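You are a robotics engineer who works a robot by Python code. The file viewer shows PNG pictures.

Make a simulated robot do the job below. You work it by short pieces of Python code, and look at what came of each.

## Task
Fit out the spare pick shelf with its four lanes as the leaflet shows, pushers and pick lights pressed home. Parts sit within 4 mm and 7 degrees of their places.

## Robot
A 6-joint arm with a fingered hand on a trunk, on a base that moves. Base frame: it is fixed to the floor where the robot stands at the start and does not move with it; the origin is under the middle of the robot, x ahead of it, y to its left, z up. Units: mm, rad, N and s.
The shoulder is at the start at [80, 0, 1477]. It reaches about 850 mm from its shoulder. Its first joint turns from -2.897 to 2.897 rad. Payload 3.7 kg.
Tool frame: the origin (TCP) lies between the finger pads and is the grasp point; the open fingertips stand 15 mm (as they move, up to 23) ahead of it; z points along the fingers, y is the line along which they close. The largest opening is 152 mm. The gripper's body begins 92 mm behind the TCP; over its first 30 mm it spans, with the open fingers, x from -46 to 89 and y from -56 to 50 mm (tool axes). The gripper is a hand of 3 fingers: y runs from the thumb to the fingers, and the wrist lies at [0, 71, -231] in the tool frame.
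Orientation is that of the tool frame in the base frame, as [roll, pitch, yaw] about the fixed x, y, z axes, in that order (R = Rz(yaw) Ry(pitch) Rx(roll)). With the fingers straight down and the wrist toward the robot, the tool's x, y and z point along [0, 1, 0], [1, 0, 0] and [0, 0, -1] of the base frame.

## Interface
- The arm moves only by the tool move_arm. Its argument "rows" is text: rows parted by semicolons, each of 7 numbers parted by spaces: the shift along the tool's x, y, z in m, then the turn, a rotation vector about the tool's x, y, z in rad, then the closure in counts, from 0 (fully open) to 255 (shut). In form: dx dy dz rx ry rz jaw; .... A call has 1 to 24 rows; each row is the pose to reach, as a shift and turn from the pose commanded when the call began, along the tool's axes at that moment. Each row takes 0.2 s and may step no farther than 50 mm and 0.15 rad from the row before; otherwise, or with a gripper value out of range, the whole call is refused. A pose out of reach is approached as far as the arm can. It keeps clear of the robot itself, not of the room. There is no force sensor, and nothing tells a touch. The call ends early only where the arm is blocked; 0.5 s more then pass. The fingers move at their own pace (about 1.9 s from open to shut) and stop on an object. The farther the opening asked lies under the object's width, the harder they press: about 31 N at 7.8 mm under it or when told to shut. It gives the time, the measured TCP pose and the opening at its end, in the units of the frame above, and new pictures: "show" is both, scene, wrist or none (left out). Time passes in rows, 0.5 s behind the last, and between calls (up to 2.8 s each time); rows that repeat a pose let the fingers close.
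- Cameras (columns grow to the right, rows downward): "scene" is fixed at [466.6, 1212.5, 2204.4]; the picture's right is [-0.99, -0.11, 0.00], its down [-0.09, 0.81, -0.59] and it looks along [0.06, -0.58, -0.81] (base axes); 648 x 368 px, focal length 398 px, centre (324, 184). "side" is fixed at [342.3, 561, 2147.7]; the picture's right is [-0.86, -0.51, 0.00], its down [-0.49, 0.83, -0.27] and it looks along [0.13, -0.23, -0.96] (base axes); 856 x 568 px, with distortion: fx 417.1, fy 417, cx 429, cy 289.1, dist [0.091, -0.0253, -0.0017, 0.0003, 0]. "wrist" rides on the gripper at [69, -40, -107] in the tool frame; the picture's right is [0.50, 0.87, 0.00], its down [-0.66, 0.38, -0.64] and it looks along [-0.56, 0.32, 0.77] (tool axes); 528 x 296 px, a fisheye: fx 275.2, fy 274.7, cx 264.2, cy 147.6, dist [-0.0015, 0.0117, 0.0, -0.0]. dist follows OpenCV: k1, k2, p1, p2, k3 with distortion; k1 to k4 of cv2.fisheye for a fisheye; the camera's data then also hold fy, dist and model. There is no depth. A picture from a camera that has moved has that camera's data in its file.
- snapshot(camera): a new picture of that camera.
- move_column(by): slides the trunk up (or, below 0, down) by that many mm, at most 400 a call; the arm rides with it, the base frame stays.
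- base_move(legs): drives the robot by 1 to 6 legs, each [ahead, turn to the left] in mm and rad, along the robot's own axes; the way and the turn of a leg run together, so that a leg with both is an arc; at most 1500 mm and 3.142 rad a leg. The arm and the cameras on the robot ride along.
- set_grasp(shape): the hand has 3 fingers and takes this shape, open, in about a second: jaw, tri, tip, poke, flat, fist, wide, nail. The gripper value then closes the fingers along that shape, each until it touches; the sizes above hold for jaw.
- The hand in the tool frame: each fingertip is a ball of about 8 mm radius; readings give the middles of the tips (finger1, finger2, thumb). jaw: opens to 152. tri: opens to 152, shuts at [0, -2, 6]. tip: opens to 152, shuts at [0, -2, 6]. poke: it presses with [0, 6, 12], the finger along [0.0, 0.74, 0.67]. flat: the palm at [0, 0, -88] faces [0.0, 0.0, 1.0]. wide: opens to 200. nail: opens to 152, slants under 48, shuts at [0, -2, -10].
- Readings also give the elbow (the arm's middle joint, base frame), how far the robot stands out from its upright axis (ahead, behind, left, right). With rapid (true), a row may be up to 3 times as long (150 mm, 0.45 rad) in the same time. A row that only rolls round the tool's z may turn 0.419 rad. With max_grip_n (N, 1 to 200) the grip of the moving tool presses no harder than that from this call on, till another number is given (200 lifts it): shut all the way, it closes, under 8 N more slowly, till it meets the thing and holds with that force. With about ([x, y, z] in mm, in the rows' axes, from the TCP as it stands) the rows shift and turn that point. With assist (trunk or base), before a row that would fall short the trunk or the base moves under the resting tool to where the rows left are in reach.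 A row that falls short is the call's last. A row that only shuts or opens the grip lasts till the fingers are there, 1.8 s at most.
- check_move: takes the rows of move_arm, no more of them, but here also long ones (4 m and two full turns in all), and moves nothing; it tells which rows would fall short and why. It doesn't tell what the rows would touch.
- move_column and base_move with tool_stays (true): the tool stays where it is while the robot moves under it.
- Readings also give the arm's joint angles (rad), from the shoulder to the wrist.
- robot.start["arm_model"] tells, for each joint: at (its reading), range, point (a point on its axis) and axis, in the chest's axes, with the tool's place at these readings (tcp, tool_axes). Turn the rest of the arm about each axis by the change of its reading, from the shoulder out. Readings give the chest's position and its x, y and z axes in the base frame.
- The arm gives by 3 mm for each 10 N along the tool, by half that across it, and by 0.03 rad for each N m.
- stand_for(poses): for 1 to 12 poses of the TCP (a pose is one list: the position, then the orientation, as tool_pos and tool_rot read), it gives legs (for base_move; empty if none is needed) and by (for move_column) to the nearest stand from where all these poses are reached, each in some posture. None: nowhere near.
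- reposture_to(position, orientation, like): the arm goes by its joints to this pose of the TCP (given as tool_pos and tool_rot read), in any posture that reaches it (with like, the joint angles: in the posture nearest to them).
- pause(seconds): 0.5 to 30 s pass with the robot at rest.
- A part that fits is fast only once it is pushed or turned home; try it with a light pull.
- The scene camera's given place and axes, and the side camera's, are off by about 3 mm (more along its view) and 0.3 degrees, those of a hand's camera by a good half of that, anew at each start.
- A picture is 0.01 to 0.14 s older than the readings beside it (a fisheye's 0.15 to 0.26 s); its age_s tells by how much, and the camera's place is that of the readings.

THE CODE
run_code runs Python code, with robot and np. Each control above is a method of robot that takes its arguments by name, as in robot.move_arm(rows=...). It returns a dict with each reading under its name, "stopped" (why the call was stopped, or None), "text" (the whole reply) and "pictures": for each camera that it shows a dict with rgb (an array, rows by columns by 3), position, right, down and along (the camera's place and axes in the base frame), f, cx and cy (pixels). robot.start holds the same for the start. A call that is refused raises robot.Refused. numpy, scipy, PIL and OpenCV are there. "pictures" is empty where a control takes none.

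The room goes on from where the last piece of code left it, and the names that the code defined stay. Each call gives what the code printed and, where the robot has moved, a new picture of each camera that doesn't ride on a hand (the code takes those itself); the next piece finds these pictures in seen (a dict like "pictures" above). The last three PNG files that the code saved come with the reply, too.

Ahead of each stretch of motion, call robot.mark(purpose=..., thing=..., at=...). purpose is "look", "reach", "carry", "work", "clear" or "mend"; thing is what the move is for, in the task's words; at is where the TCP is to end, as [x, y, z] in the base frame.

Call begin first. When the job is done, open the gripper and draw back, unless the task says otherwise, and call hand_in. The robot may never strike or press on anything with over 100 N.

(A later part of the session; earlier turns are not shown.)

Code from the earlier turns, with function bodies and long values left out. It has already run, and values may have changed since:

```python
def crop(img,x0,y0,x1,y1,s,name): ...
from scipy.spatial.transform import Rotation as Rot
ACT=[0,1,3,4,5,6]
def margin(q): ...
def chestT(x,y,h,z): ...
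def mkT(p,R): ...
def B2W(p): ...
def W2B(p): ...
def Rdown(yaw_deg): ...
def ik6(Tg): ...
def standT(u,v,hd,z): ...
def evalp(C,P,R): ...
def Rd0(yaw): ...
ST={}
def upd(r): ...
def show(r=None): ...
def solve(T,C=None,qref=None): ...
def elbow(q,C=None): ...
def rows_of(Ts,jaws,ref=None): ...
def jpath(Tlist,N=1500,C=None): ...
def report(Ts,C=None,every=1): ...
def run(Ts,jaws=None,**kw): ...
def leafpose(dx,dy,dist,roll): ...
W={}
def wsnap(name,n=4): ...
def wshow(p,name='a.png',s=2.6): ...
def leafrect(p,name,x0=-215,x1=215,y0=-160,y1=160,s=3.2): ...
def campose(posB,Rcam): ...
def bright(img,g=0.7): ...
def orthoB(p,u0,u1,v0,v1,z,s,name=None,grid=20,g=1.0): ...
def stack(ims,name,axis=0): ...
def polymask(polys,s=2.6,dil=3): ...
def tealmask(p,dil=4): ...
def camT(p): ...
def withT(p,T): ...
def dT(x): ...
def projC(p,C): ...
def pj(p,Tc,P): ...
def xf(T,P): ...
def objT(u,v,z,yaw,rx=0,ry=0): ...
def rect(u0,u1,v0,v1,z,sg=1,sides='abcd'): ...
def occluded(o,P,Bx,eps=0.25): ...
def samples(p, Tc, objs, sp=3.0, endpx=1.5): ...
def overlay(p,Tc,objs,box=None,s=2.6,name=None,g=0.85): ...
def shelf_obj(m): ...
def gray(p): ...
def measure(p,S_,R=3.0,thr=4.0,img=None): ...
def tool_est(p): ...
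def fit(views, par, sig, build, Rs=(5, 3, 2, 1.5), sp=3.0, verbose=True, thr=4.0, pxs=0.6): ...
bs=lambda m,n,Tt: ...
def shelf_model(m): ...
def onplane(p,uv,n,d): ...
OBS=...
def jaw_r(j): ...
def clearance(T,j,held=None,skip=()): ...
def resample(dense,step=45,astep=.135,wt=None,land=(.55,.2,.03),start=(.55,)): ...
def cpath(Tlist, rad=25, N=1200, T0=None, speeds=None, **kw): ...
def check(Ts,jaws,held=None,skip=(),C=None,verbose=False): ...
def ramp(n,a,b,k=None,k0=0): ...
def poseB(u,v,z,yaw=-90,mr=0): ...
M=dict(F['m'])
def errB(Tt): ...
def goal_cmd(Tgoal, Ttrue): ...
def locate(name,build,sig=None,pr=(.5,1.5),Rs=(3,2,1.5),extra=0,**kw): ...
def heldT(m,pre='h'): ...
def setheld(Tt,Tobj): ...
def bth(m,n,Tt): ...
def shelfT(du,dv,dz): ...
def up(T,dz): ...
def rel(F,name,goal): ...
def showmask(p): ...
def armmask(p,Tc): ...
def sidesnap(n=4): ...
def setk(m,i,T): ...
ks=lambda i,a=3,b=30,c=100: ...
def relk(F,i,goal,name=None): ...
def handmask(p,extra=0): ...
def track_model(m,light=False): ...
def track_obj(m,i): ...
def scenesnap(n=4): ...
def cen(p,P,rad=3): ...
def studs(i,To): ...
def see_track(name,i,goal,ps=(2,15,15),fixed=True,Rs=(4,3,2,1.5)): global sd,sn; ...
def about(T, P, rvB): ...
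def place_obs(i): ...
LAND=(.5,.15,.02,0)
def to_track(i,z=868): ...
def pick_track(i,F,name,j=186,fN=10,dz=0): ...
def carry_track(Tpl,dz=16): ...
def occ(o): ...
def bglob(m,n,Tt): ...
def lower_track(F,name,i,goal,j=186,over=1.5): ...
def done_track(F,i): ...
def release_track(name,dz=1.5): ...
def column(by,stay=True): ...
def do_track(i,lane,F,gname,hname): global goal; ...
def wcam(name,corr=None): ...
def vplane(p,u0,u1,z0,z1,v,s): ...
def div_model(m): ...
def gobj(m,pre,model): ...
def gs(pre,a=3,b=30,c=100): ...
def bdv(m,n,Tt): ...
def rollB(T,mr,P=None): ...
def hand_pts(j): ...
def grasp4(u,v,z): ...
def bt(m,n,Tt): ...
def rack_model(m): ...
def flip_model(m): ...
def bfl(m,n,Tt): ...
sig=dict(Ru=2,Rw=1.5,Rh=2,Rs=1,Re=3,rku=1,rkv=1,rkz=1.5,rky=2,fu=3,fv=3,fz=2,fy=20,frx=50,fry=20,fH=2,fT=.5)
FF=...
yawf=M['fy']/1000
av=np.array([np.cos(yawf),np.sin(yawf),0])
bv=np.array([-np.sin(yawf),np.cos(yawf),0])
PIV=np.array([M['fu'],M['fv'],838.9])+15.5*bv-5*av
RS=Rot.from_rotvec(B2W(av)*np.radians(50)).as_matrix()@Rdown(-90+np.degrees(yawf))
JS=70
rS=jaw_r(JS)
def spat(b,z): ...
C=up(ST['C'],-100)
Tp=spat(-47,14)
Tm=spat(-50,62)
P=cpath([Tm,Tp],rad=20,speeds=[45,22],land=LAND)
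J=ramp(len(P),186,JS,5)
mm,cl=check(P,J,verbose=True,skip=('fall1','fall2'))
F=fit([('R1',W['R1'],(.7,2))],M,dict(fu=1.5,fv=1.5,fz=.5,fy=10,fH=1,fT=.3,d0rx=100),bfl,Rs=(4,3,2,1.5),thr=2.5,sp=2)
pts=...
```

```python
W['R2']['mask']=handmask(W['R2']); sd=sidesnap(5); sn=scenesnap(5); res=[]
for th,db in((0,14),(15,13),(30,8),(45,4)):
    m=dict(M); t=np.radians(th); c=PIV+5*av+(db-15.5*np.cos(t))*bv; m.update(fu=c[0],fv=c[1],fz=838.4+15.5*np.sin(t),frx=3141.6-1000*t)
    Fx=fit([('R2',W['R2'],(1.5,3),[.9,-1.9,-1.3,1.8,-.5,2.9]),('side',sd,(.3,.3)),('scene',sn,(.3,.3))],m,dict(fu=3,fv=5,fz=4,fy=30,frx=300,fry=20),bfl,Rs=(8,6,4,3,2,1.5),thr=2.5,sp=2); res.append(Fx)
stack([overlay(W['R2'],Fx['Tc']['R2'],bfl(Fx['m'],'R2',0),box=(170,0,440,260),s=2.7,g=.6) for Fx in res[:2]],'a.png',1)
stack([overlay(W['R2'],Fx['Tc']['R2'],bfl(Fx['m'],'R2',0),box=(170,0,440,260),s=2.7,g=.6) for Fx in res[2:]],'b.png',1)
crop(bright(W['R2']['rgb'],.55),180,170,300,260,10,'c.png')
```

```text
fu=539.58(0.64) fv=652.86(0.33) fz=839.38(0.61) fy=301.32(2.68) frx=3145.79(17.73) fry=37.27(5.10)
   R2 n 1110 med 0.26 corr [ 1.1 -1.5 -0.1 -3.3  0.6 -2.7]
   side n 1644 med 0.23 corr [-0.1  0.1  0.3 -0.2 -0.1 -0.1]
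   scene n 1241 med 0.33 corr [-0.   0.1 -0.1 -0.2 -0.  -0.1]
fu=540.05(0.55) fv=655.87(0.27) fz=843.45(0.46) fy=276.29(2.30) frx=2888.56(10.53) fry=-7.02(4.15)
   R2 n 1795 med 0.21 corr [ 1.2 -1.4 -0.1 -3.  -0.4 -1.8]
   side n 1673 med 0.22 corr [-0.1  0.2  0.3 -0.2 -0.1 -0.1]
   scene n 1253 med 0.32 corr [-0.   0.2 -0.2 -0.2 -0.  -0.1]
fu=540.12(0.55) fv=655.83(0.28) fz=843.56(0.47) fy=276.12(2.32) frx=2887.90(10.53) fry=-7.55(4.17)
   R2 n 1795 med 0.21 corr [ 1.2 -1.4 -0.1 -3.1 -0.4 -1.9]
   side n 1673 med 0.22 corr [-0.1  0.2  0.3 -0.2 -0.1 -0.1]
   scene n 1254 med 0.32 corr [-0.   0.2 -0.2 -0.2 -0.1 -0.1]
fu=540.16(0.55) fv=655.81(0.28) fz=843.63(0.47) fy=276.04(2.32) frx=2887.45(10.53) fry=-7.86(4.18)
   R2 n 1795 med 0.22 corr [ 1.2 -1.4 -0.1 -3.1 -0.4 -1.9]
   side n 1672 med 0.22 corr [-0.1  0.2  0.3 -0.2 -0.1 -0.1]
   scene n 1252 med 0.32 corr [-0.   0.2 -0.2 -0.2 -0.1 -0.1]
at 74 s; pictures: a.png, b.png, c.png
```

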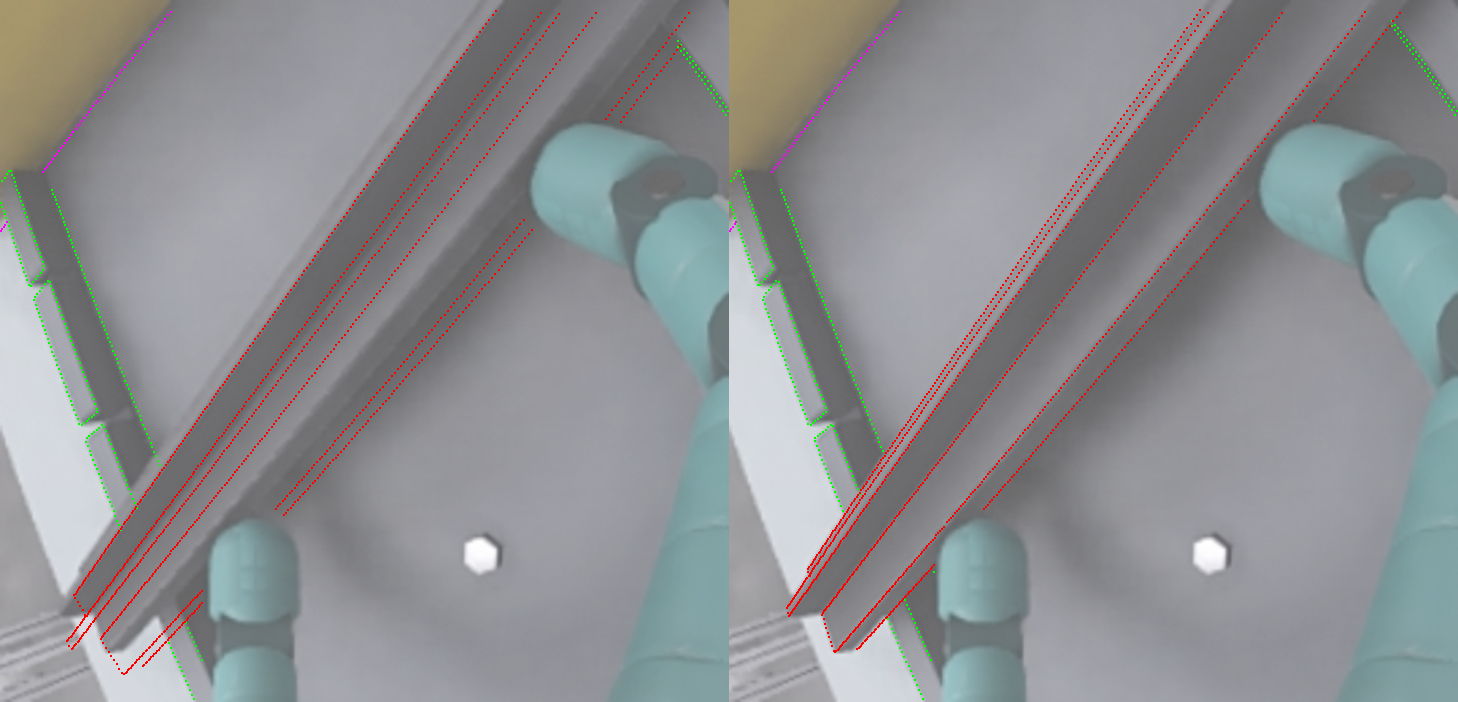

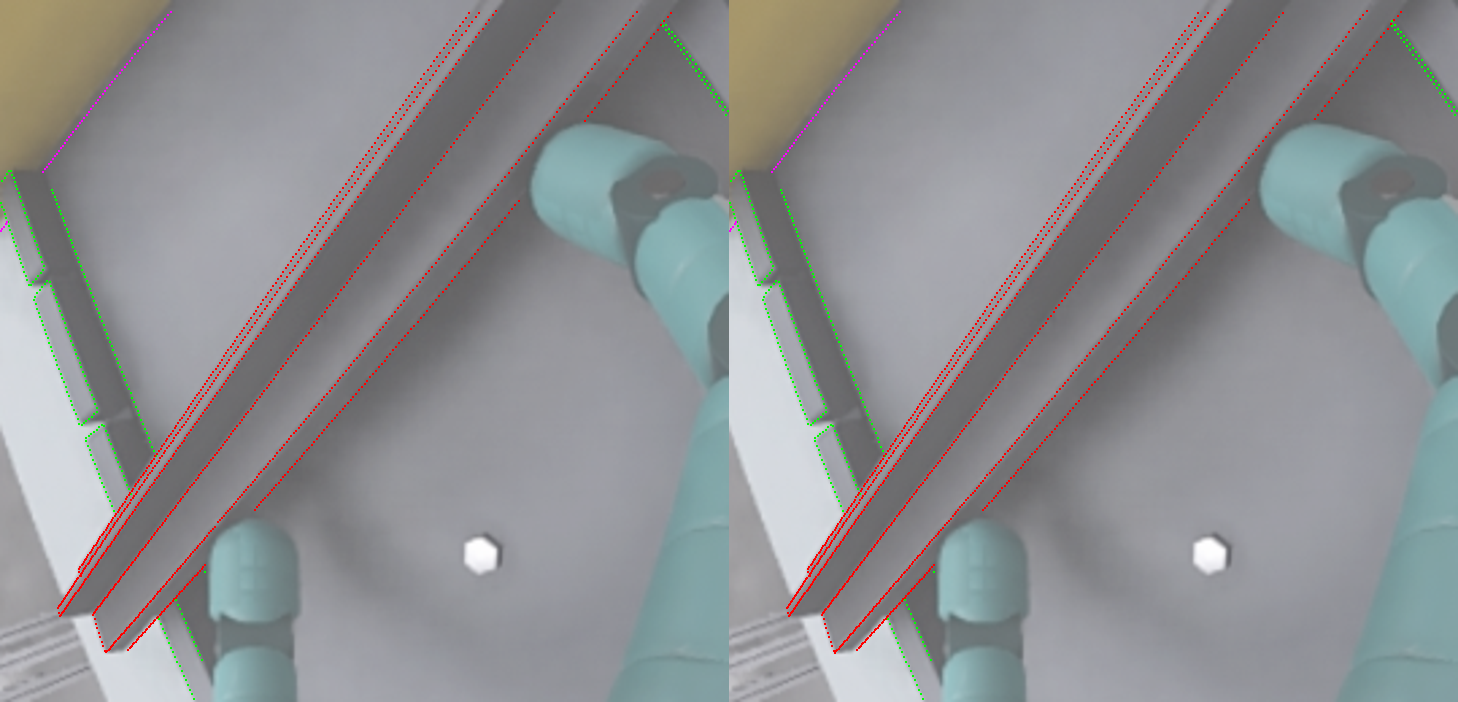

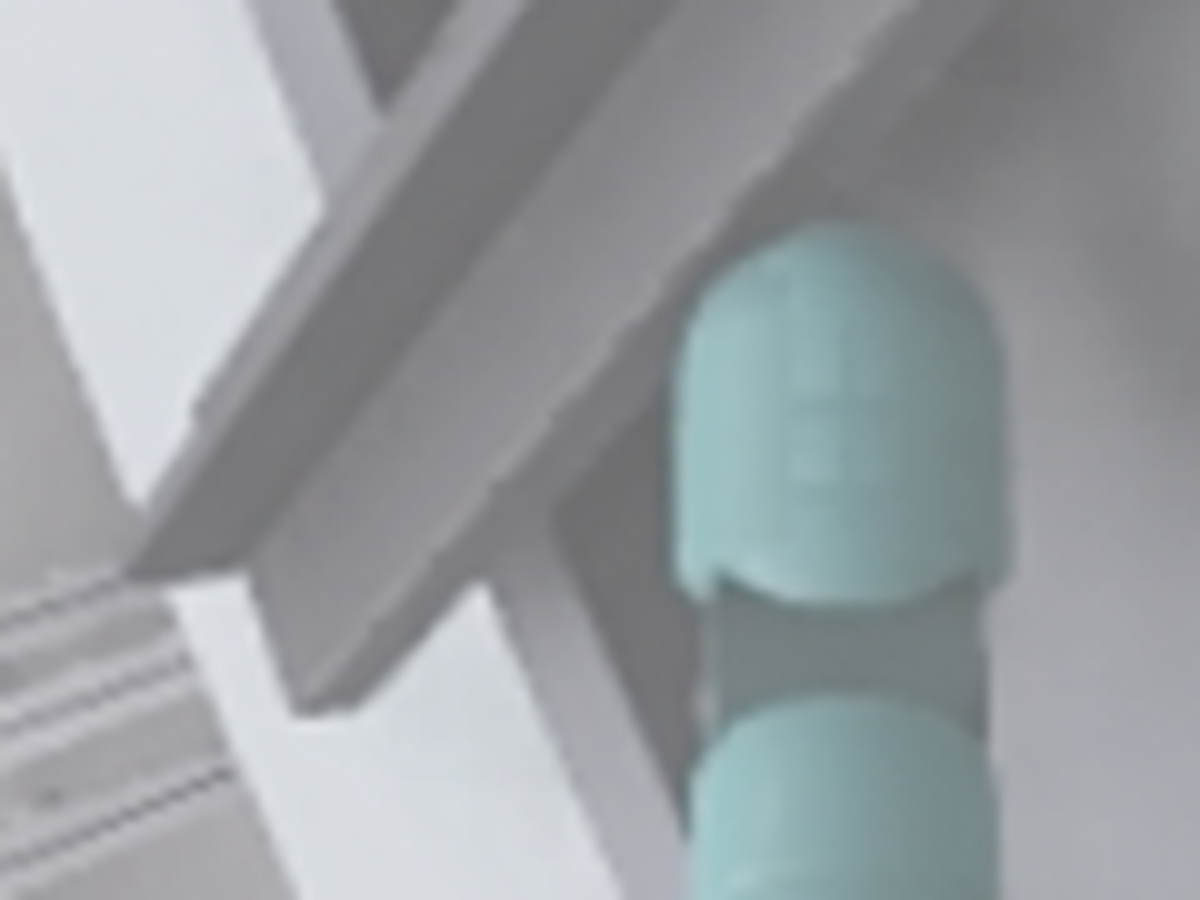

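```python
r=upd(robot.pause(seconds=0.5)); wsnap('R3',5); W['R3']['mask']=handmask(W['R3'])
F=fit([('R3',W['R3'],(1.5,3),res[1]['corr']['R2'])],res[1]['m'],dict(fu=1,fv=3,fz=4,fy=30,frx=300,fry=20),bfl,Rs=(8,6,4,3,2,1.5),thr=2.5,sp=2)
overlay(W['R3'],F['Tc']['R3'],bfl(F['m'],'R3',0),name='a.png',g=.6)
print(np.abs(W['R3']['f32']-W['R2']['f32']).mean())
To=gobj(F['m'],'f',flip_model)[0]; print('tips in track frame',xf(np.linalg.inv(To)@F['Tt']['R3'],ST['r']['fingertips']).round(1),errB(F['Tt']['R3']))
```

```text
fu=540.09(0.95) fv=656.57(0.55) fz=842.88(0.94) fy=277.08(4.48) frx=2900.98(10.55) fry=-4.26(8.42)
   R3 n 1801 med 0.20 corr [ 0.8 -1.4  0.3 -3.1  0.4 -1.5]
3.2244740479115475
tips in track frame [[ 47.2  25.   -1.4]
 [-62.6  25.   -2. ]
 [ -8.  -17.8 -86.7]] (array([-0.51,  1.9 ,  0.76]), array([-10.6,  -3.8,  -0.8]))
at 75 s; pictures: scene, side, a.png
```

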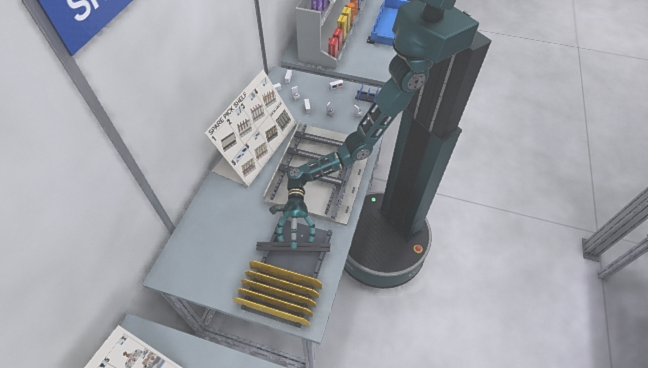

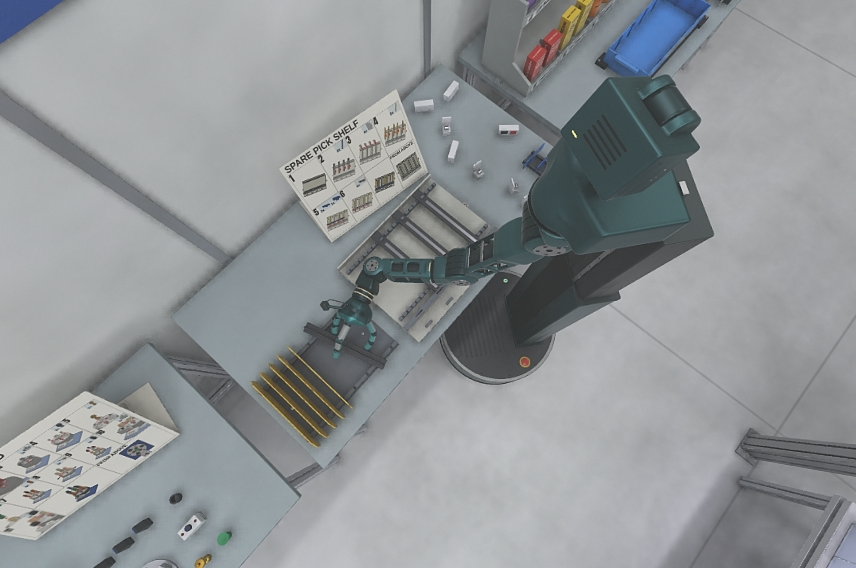

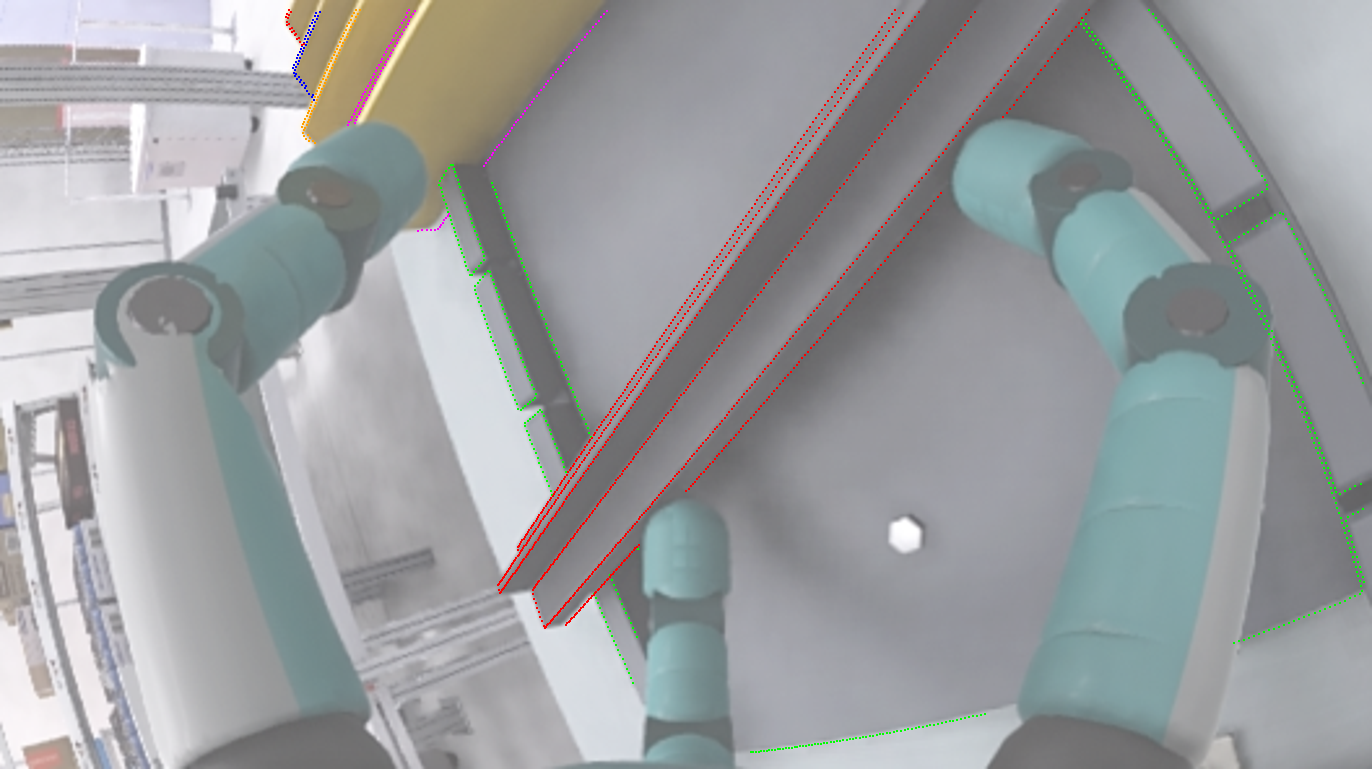

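```python
mF=F['m']; PIV0=PIV.copy(); PIV=np.array([mF['fu'],mF['fv'],838.9])+15*bv-5*av
cur=W2B(xf(ST['cmd'],[0,rS/2,6]))-PIV; print('ball now',cur@av,cur@bv,cur[2])
def spat(b,z,a=0): return mkT(B2W(PIV+b*bv+a*av+[0,0,z])-RS@np.array([0,rS/2,6]),RS)
a0=cur@av
pts=[(cur@bv-.5,6),(-43,1),(-45,-3),(-45,-7),(-44.5,-8.6),(-44.5,-8.6)]
run([spat(b,z,a0) for b,z in pts],JS); wsnap('R4',5); W['R4']['mask']=handmask(W['R4'])
m=dict(mF); m.update(frx=3141.6,fz=838.4)
F=fit([('R4',W['R4'],(1.5,3),res[1]['corr']['R2'])],m,dict(fu=1,fv=3,fz=1,fy=30,frx=100,fry=10),bfl,Rs=(8,6,4,3,2,1.5),thr=2.5,sp=2)
overlay(W['R4'],F['Tc']['R4'],bfl(F['m'],'R4',0),name='a.png',g=.6)
To=gobj(F['m'],'f',flip_model)[0]; print('tips in track frame',xf(np.linalg.inv(To)@F['Tt']['R4'],ST['r']['fingertips']).round(1),errB(F['Tt']['R4']),W2B(xf(F['Tt']['R4'],ST['r']['fingertips'])).round(1))
```

```text
ball now -2.861132883810855 -40.40009128024631 10.799999999999727
t 76.3 at [536.8 640.6 859.2] meas-cmd [ 0.4 -0.6  0.9] [-4. -2. -3.] open 109.5 chest 1375.1
fu=539.92(0.89) fv=657.47(0.44) fz=838.41(0.61) fy=280.09(3.62) frx=3132.98(10.14) fry=0.96(5.75)
   R4 n 1793 med 0.19 corr [ 0.  -2.1 -0.4 -2.5  1.6 -2.8]
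tips in track frame [[ 47.2  28.8   2.9]
 [-61.   28.6   4.7]
 [ -7.6 -31.9 -68.7]] (array([0.43, 1.81, 4.06]), array([-6.3, -5.9, -2.9])) [[593.3 642.8 835.7]
 [489.2 613.1 834. ]
 [523.7 686.6 906.8]]
at 76 s; pictures: scene, side, a.png
```

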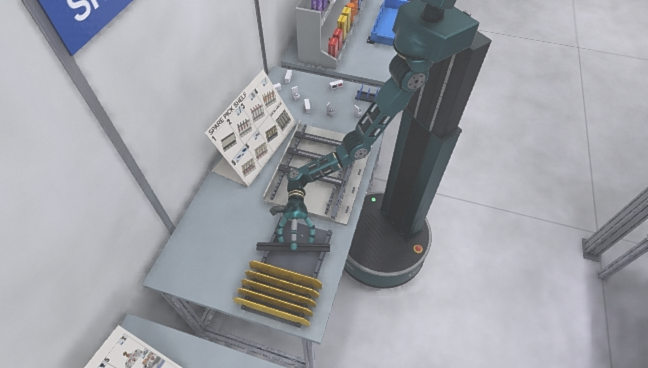

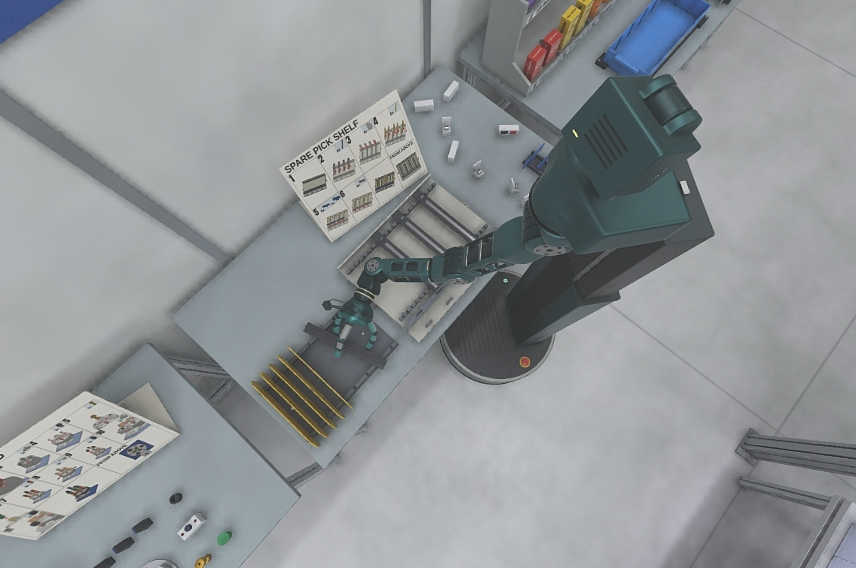

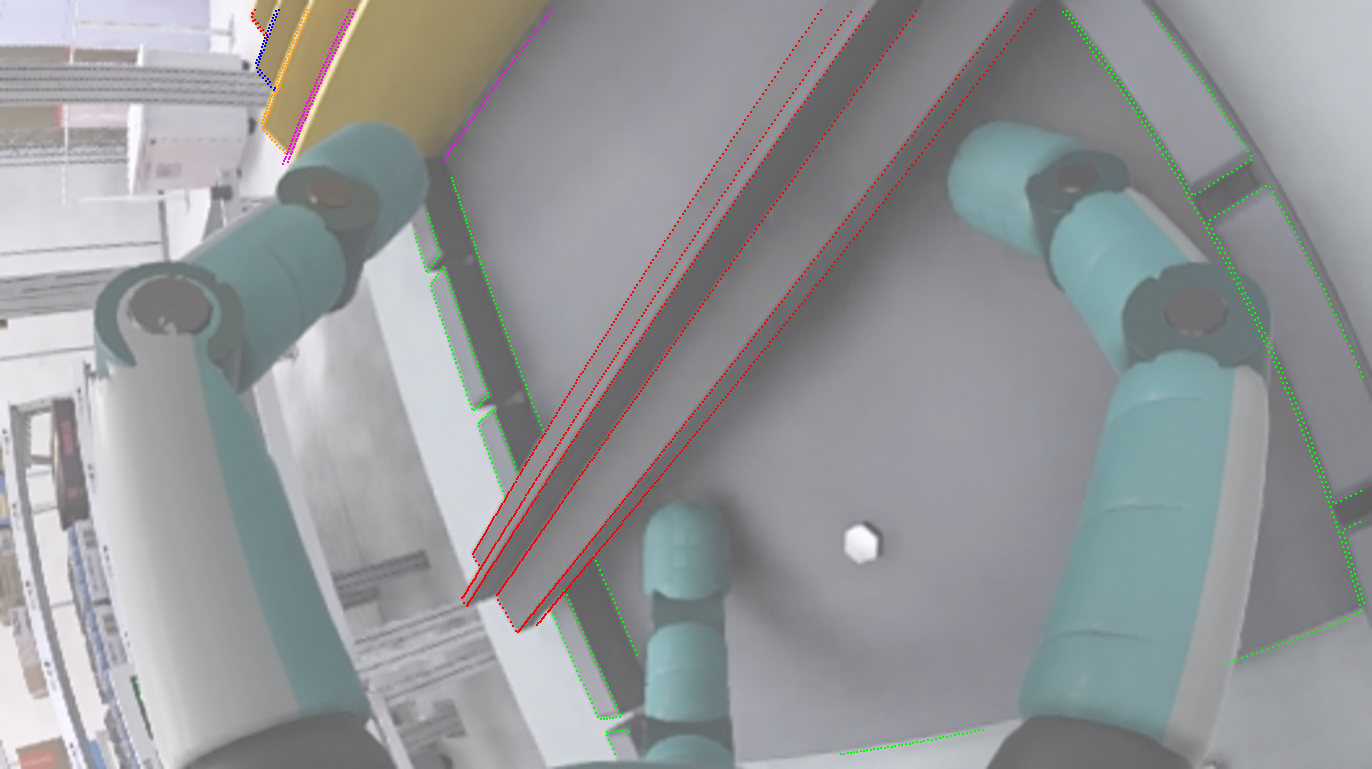

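```python
pts=[(-42,-7.5),(-39,-7.3),(-36.5,-6.8),(-34,-4),(-31,0),(-28,4),(-25,8),(-22.5,11.5),(-22,12),(-22,12)]
run([spat(b,z,a0) for b,z in pts],JS); wsnap('R5',5); W['R5']['mask']=handmask(W['R5']); mF=F['m']; cR=F['corr']['R4']; res=[]
for th,db in((5,19),(20,17),(35,13),(50,8)):
    m=dict(mF); t=np.radians(th); c=PIV+5*av+(db-15.5*np.cos(t))*bv; m.update(fu=c[0],fv=c[1],fz=838.4+15.5*np.sin(t),frx=3141.6-1000*t)
    res.append(fit([('R5',W['R5'],(1.5,3),cR)],m,dict(fu=2,fv=5,fz=4,fy=30,frx=300,fry=20),bfl,Rs=(8,6,4,3,2,1.5),thr=2.5,sp=2))
stack([overlay(W['R5'],Fx['Tc']['R5'],bfl(Fx['m'],'R5',0),box=(170,0,440,260),s=2.7,g=.6) for Fx in res[1:3]],'b.png',1); wshow(W['R5'])
```

```text
t 78.4 at [528.1 661.9 878.7] meas-cmd [-2.  -0.8 -0.2] [-8. -2. -3.] open 111.2 chest 1376.9
fu=536.24(1.65) fv=674.34(0.64) fz=842.49(1.10) fy=266.84(5.29) frx=2846.67(11.96) fry=-13.23(10.20)
   R5 n 1716 med 0.18 corr [ 0.7 -2.1  0.3 -4.3  2.8 -1.6]
fu=536.66(1.65) fv=674.20(0.62) fz=842.96(1.07) fy=266.15(5.20) frx=2845.65(11.85) fry=-14.87(10.04)
   R5 n 1715 med 0.16 corr [ 0.7 -2.1  0.3 -4.3  2.8 -1.6]
fu=535.11(1.68) fv=672.27(0.64) fz=845.55(1.04) fy=282.98(5.40) frx=2839.40(11.88) fry=15.19(10.31)
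   R5 n 1705 med 0.23 corr [ 0.7 -2.1  0.3 -4.4  3.  -1.9]
fu=536.28(1.94) fv=664.61(1.22) fz=851.43(2.00) fy=279.86(7.36) frx=2075.35(18.67) fry=7.74(14.99)
   R5 n 1223 med 0.21 corr [ 0.7 -2.1  0.3 -4.4  2.9 -1.8]
at 78 s; pictures: scene, side, b.png, a.png
```

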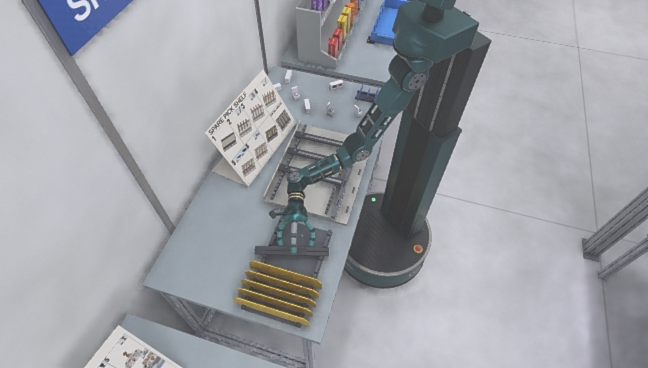

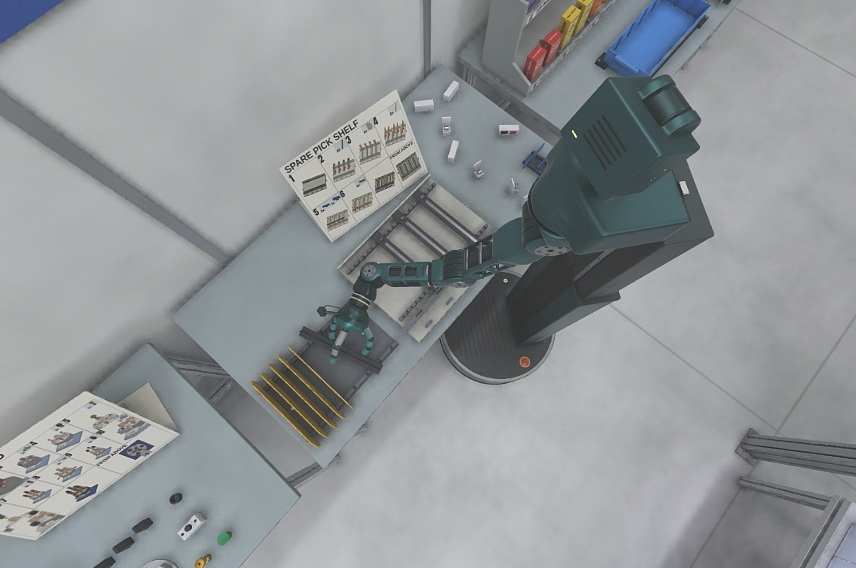

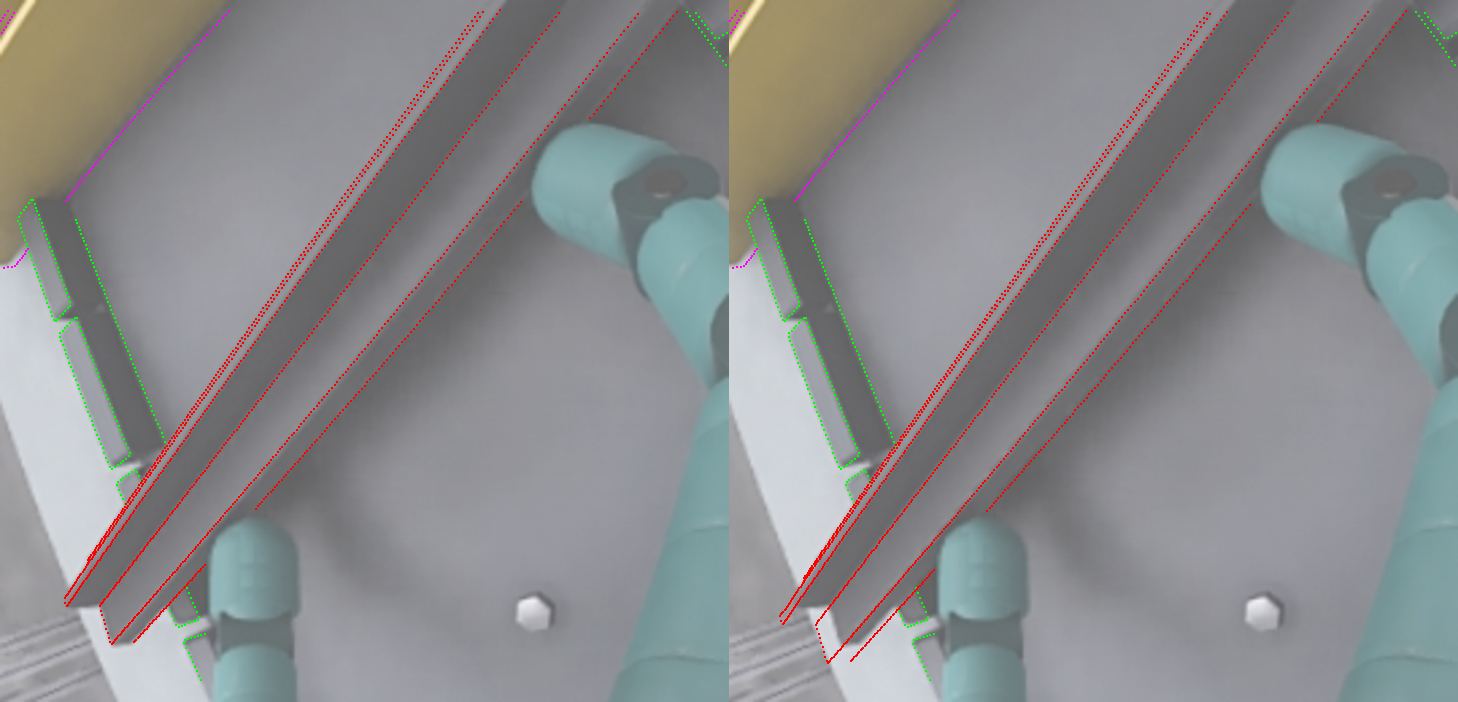

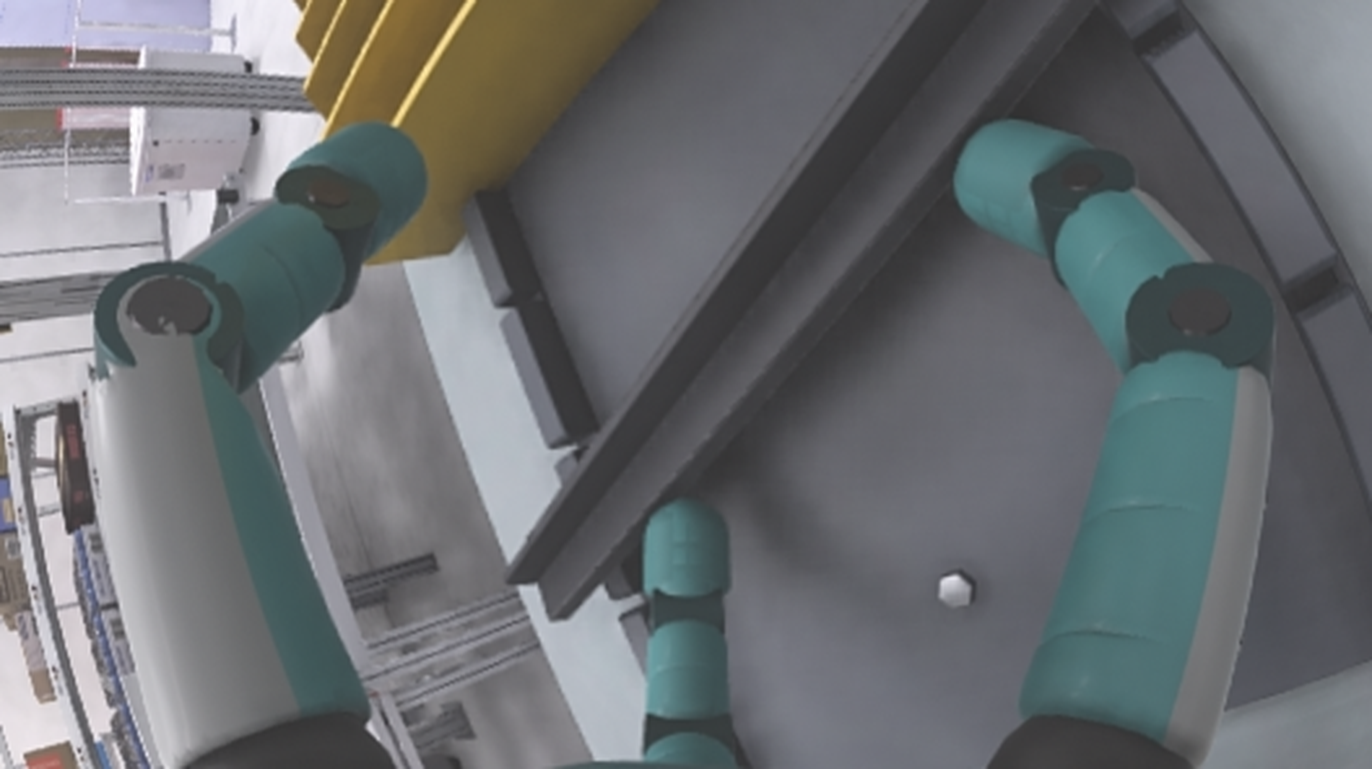

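```python
F=res[1]; mF=F['m']; cR=F['corr']['R5']
To=gobj(mF,'f',flip_model)[0]; print('tips in track frame',xf(np.linalg.inv(To)@F['Tt']['R5'],ST['r']['fingertips']).round(1))
def nudge(db,dz,da=0,T=None):
    T=(ST['cmd'] if T is None else T).copy(); T[:3,3]+=B2W(db*bv+da*av+np.array([0,0,dz])); return T
def see_flip(name,ths,mF):
    wsnap(name,5); W[name]['mask']=handmask(W[name]); out=[]; t0=(3141.6-mF['frx'])/1000
    for th,db in ths:
        m=dict(mF); t=np.radians(th); c=np.array([mF['fu'],mF['fv'],0])+(15.5*np.cos(t0)+db-15.5*np.cos(t))*bv; m.update(fu=c[0],fv=c[1],fz=838.4+15.5*np.sin(t),frx=3141.6-1000*t,fry=0)
        out.append(fit([(name,W[name],(1.5,3),cR)],m,dict(fu=2,fv=5,fz=4,fy=20,frx=300,fry=10),bfl,Rs=(8,6,4,3,2,1.5),thr=2.5,sp=2))
    stack([overlay(W[name],Fx['Tc'][name],bfl(Fx['m'],name,0),box=(150,0,420,260),s=2.7,g=.6) for Fx in out[:2]],'b.png',1); wshow(W[name]); return out
run([nudge(1.8,2.2),nudge(3.6,4.6),nudge(5.4,7),nudge(7,8.7),nudge(7.1,8.8)],JS)
res=see_flip('R6',((35,3),(20,6),(5,8)),mF)
```

```text
tips in track frame [[ 45.1  23.9  -1. ]
 [-64.6  26.1  -1.6]
 [-10.  -13.1 -88.9]]
t 79.6 at [527.3 669.3 888.7] meas-cmd [-0.9 -0.3  1. ] [-7. -2. -1.] open 111.1 chest 1376.9
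fu=536.33(1.58) fv=681.67(0.70) fz=847.58(1.06) fy=274.85(4.09) frx=2704.39(36.57) fry=-6.92(8.06)
   R6 n 1317 med 0.27 corr [-0.6 -0.6  1.3 -6.4  3.8 -2. ]
fu=535.19(1.57) fv=682.15(0.73) fz=847.17(1.07) fy=276.78(4.20) frx=2741.53(36.12) fry=-4.20(8.16)
   R6 n 1280 med 0.24 corr [-0.6 -0.6  1.3 -6.4  3.9 -2.1]
fu=533.83(1.58) fv=682.90(0.65) fz=845.55(1.26) fy=267.74(4.42) frx=3719.73(17.41) fry=2.12(8.59)
   R6 n 1199 med 0.31 corr [-0.6 -0.6  1.3 -6.3  4.  -2.3]
at 80 s; pictures: scene, side, b.png, a.png
```

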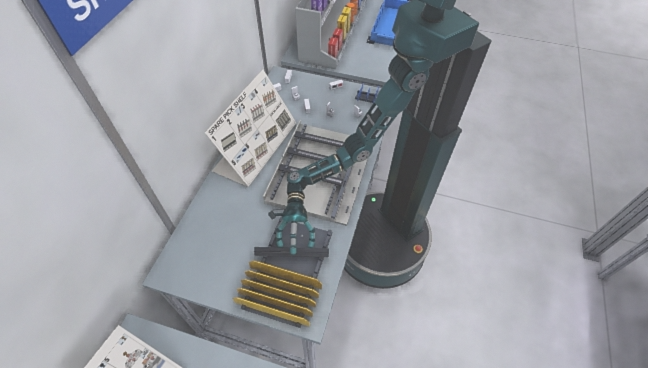

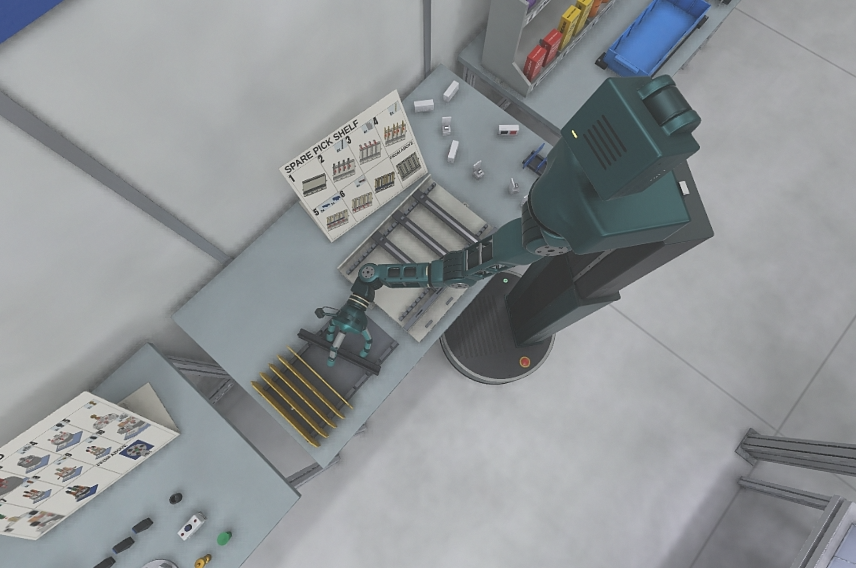

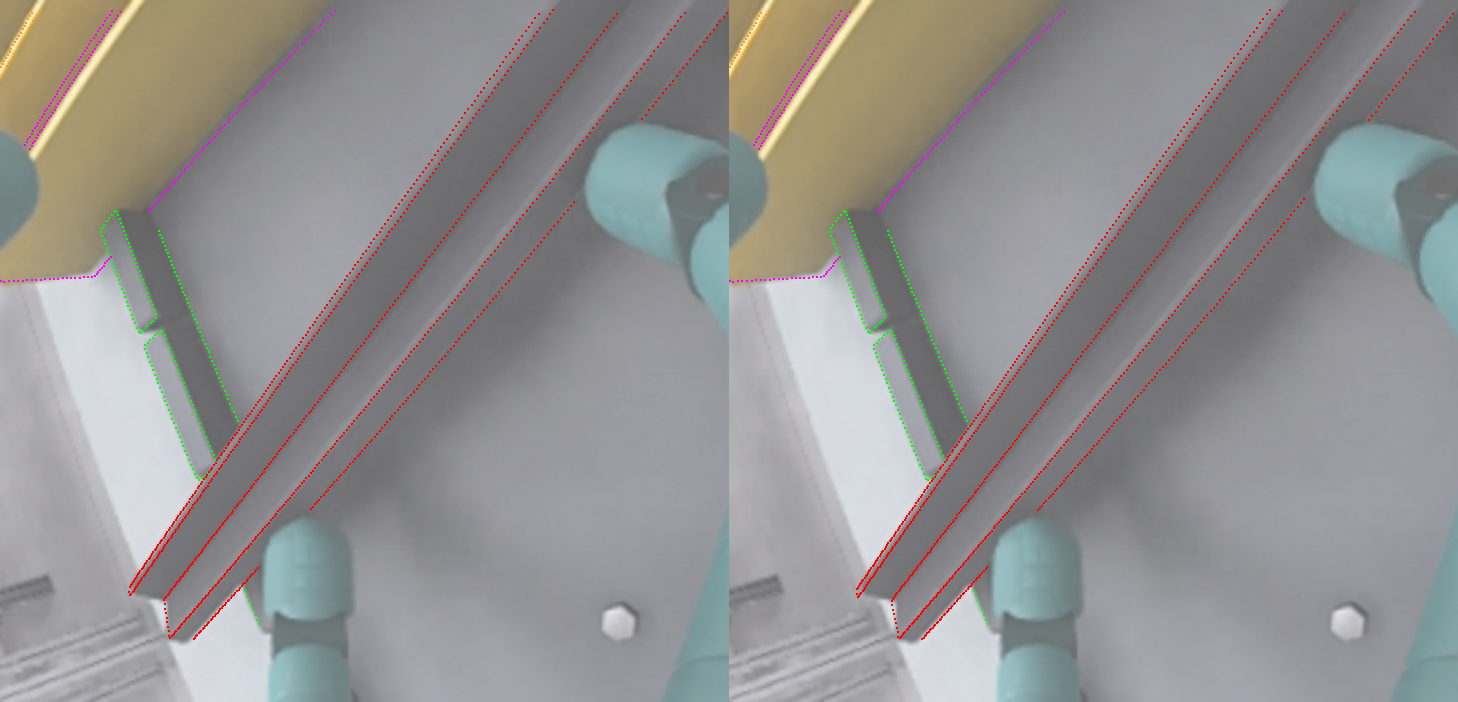

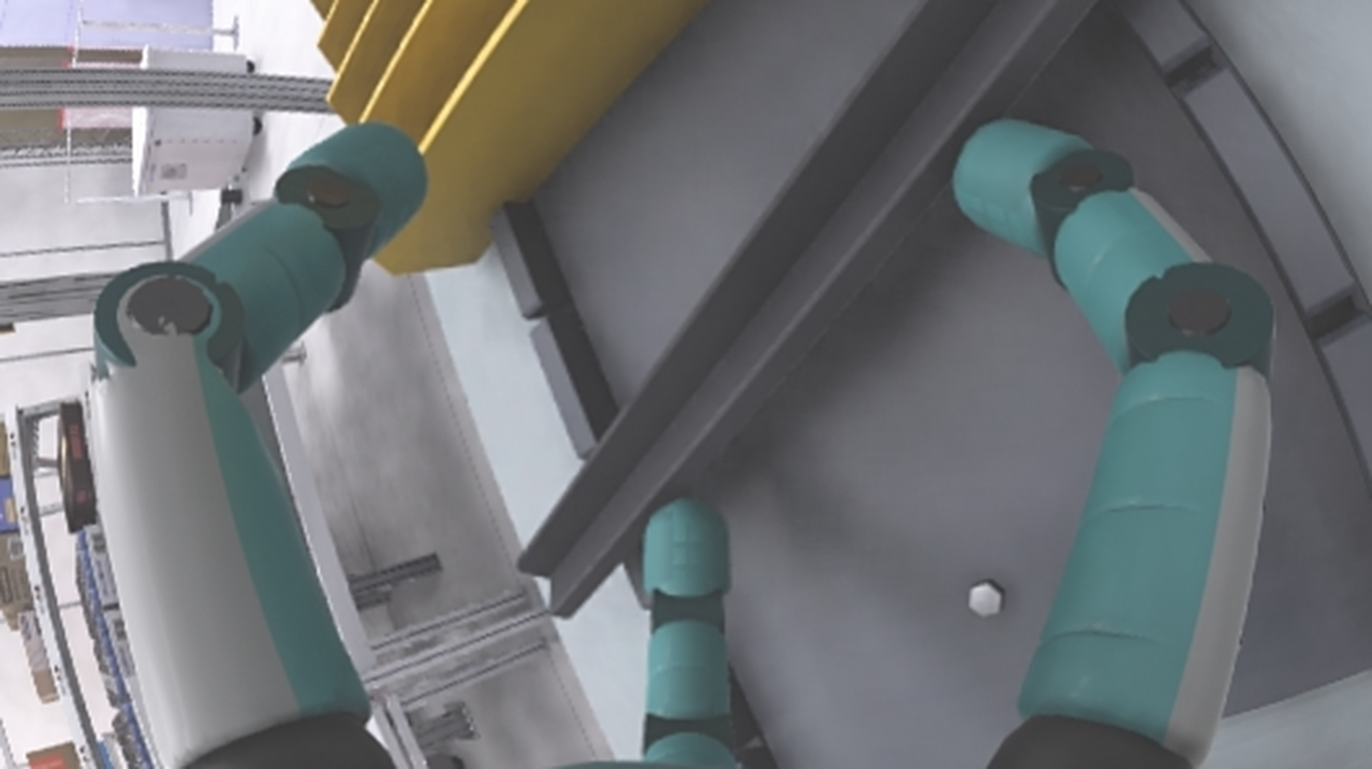

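```python
pts=[(2.6,2.6),(5.3,5),(8.2,7.2),(11.3,9.1),(14.3,10.4),(17.4,11.3),(20.7,11.9),(24,12),(27,11.8),(30,11.5),(34,11),(38,10.3),(42,9.5),(43,9.4),(43,9.4),(43,9.4)]
run([nudge(b,z) for b,z in pts],JS); wshow(wsnap('R7',5)); sd=sidesnap(5); sn=scenesnap(5)
crop(bright(sd['rgb'],.7),270,290,420,420,8,'b.png')
```

```text
t 82.9 at [514.5 710.6 897.9] meas-cmd [-1.6 -0.2  0.8] [-7. -3. -1.] open 111.1 chest 1376.9
at 83 s; pictures: scene, side, a.png, b.png
```

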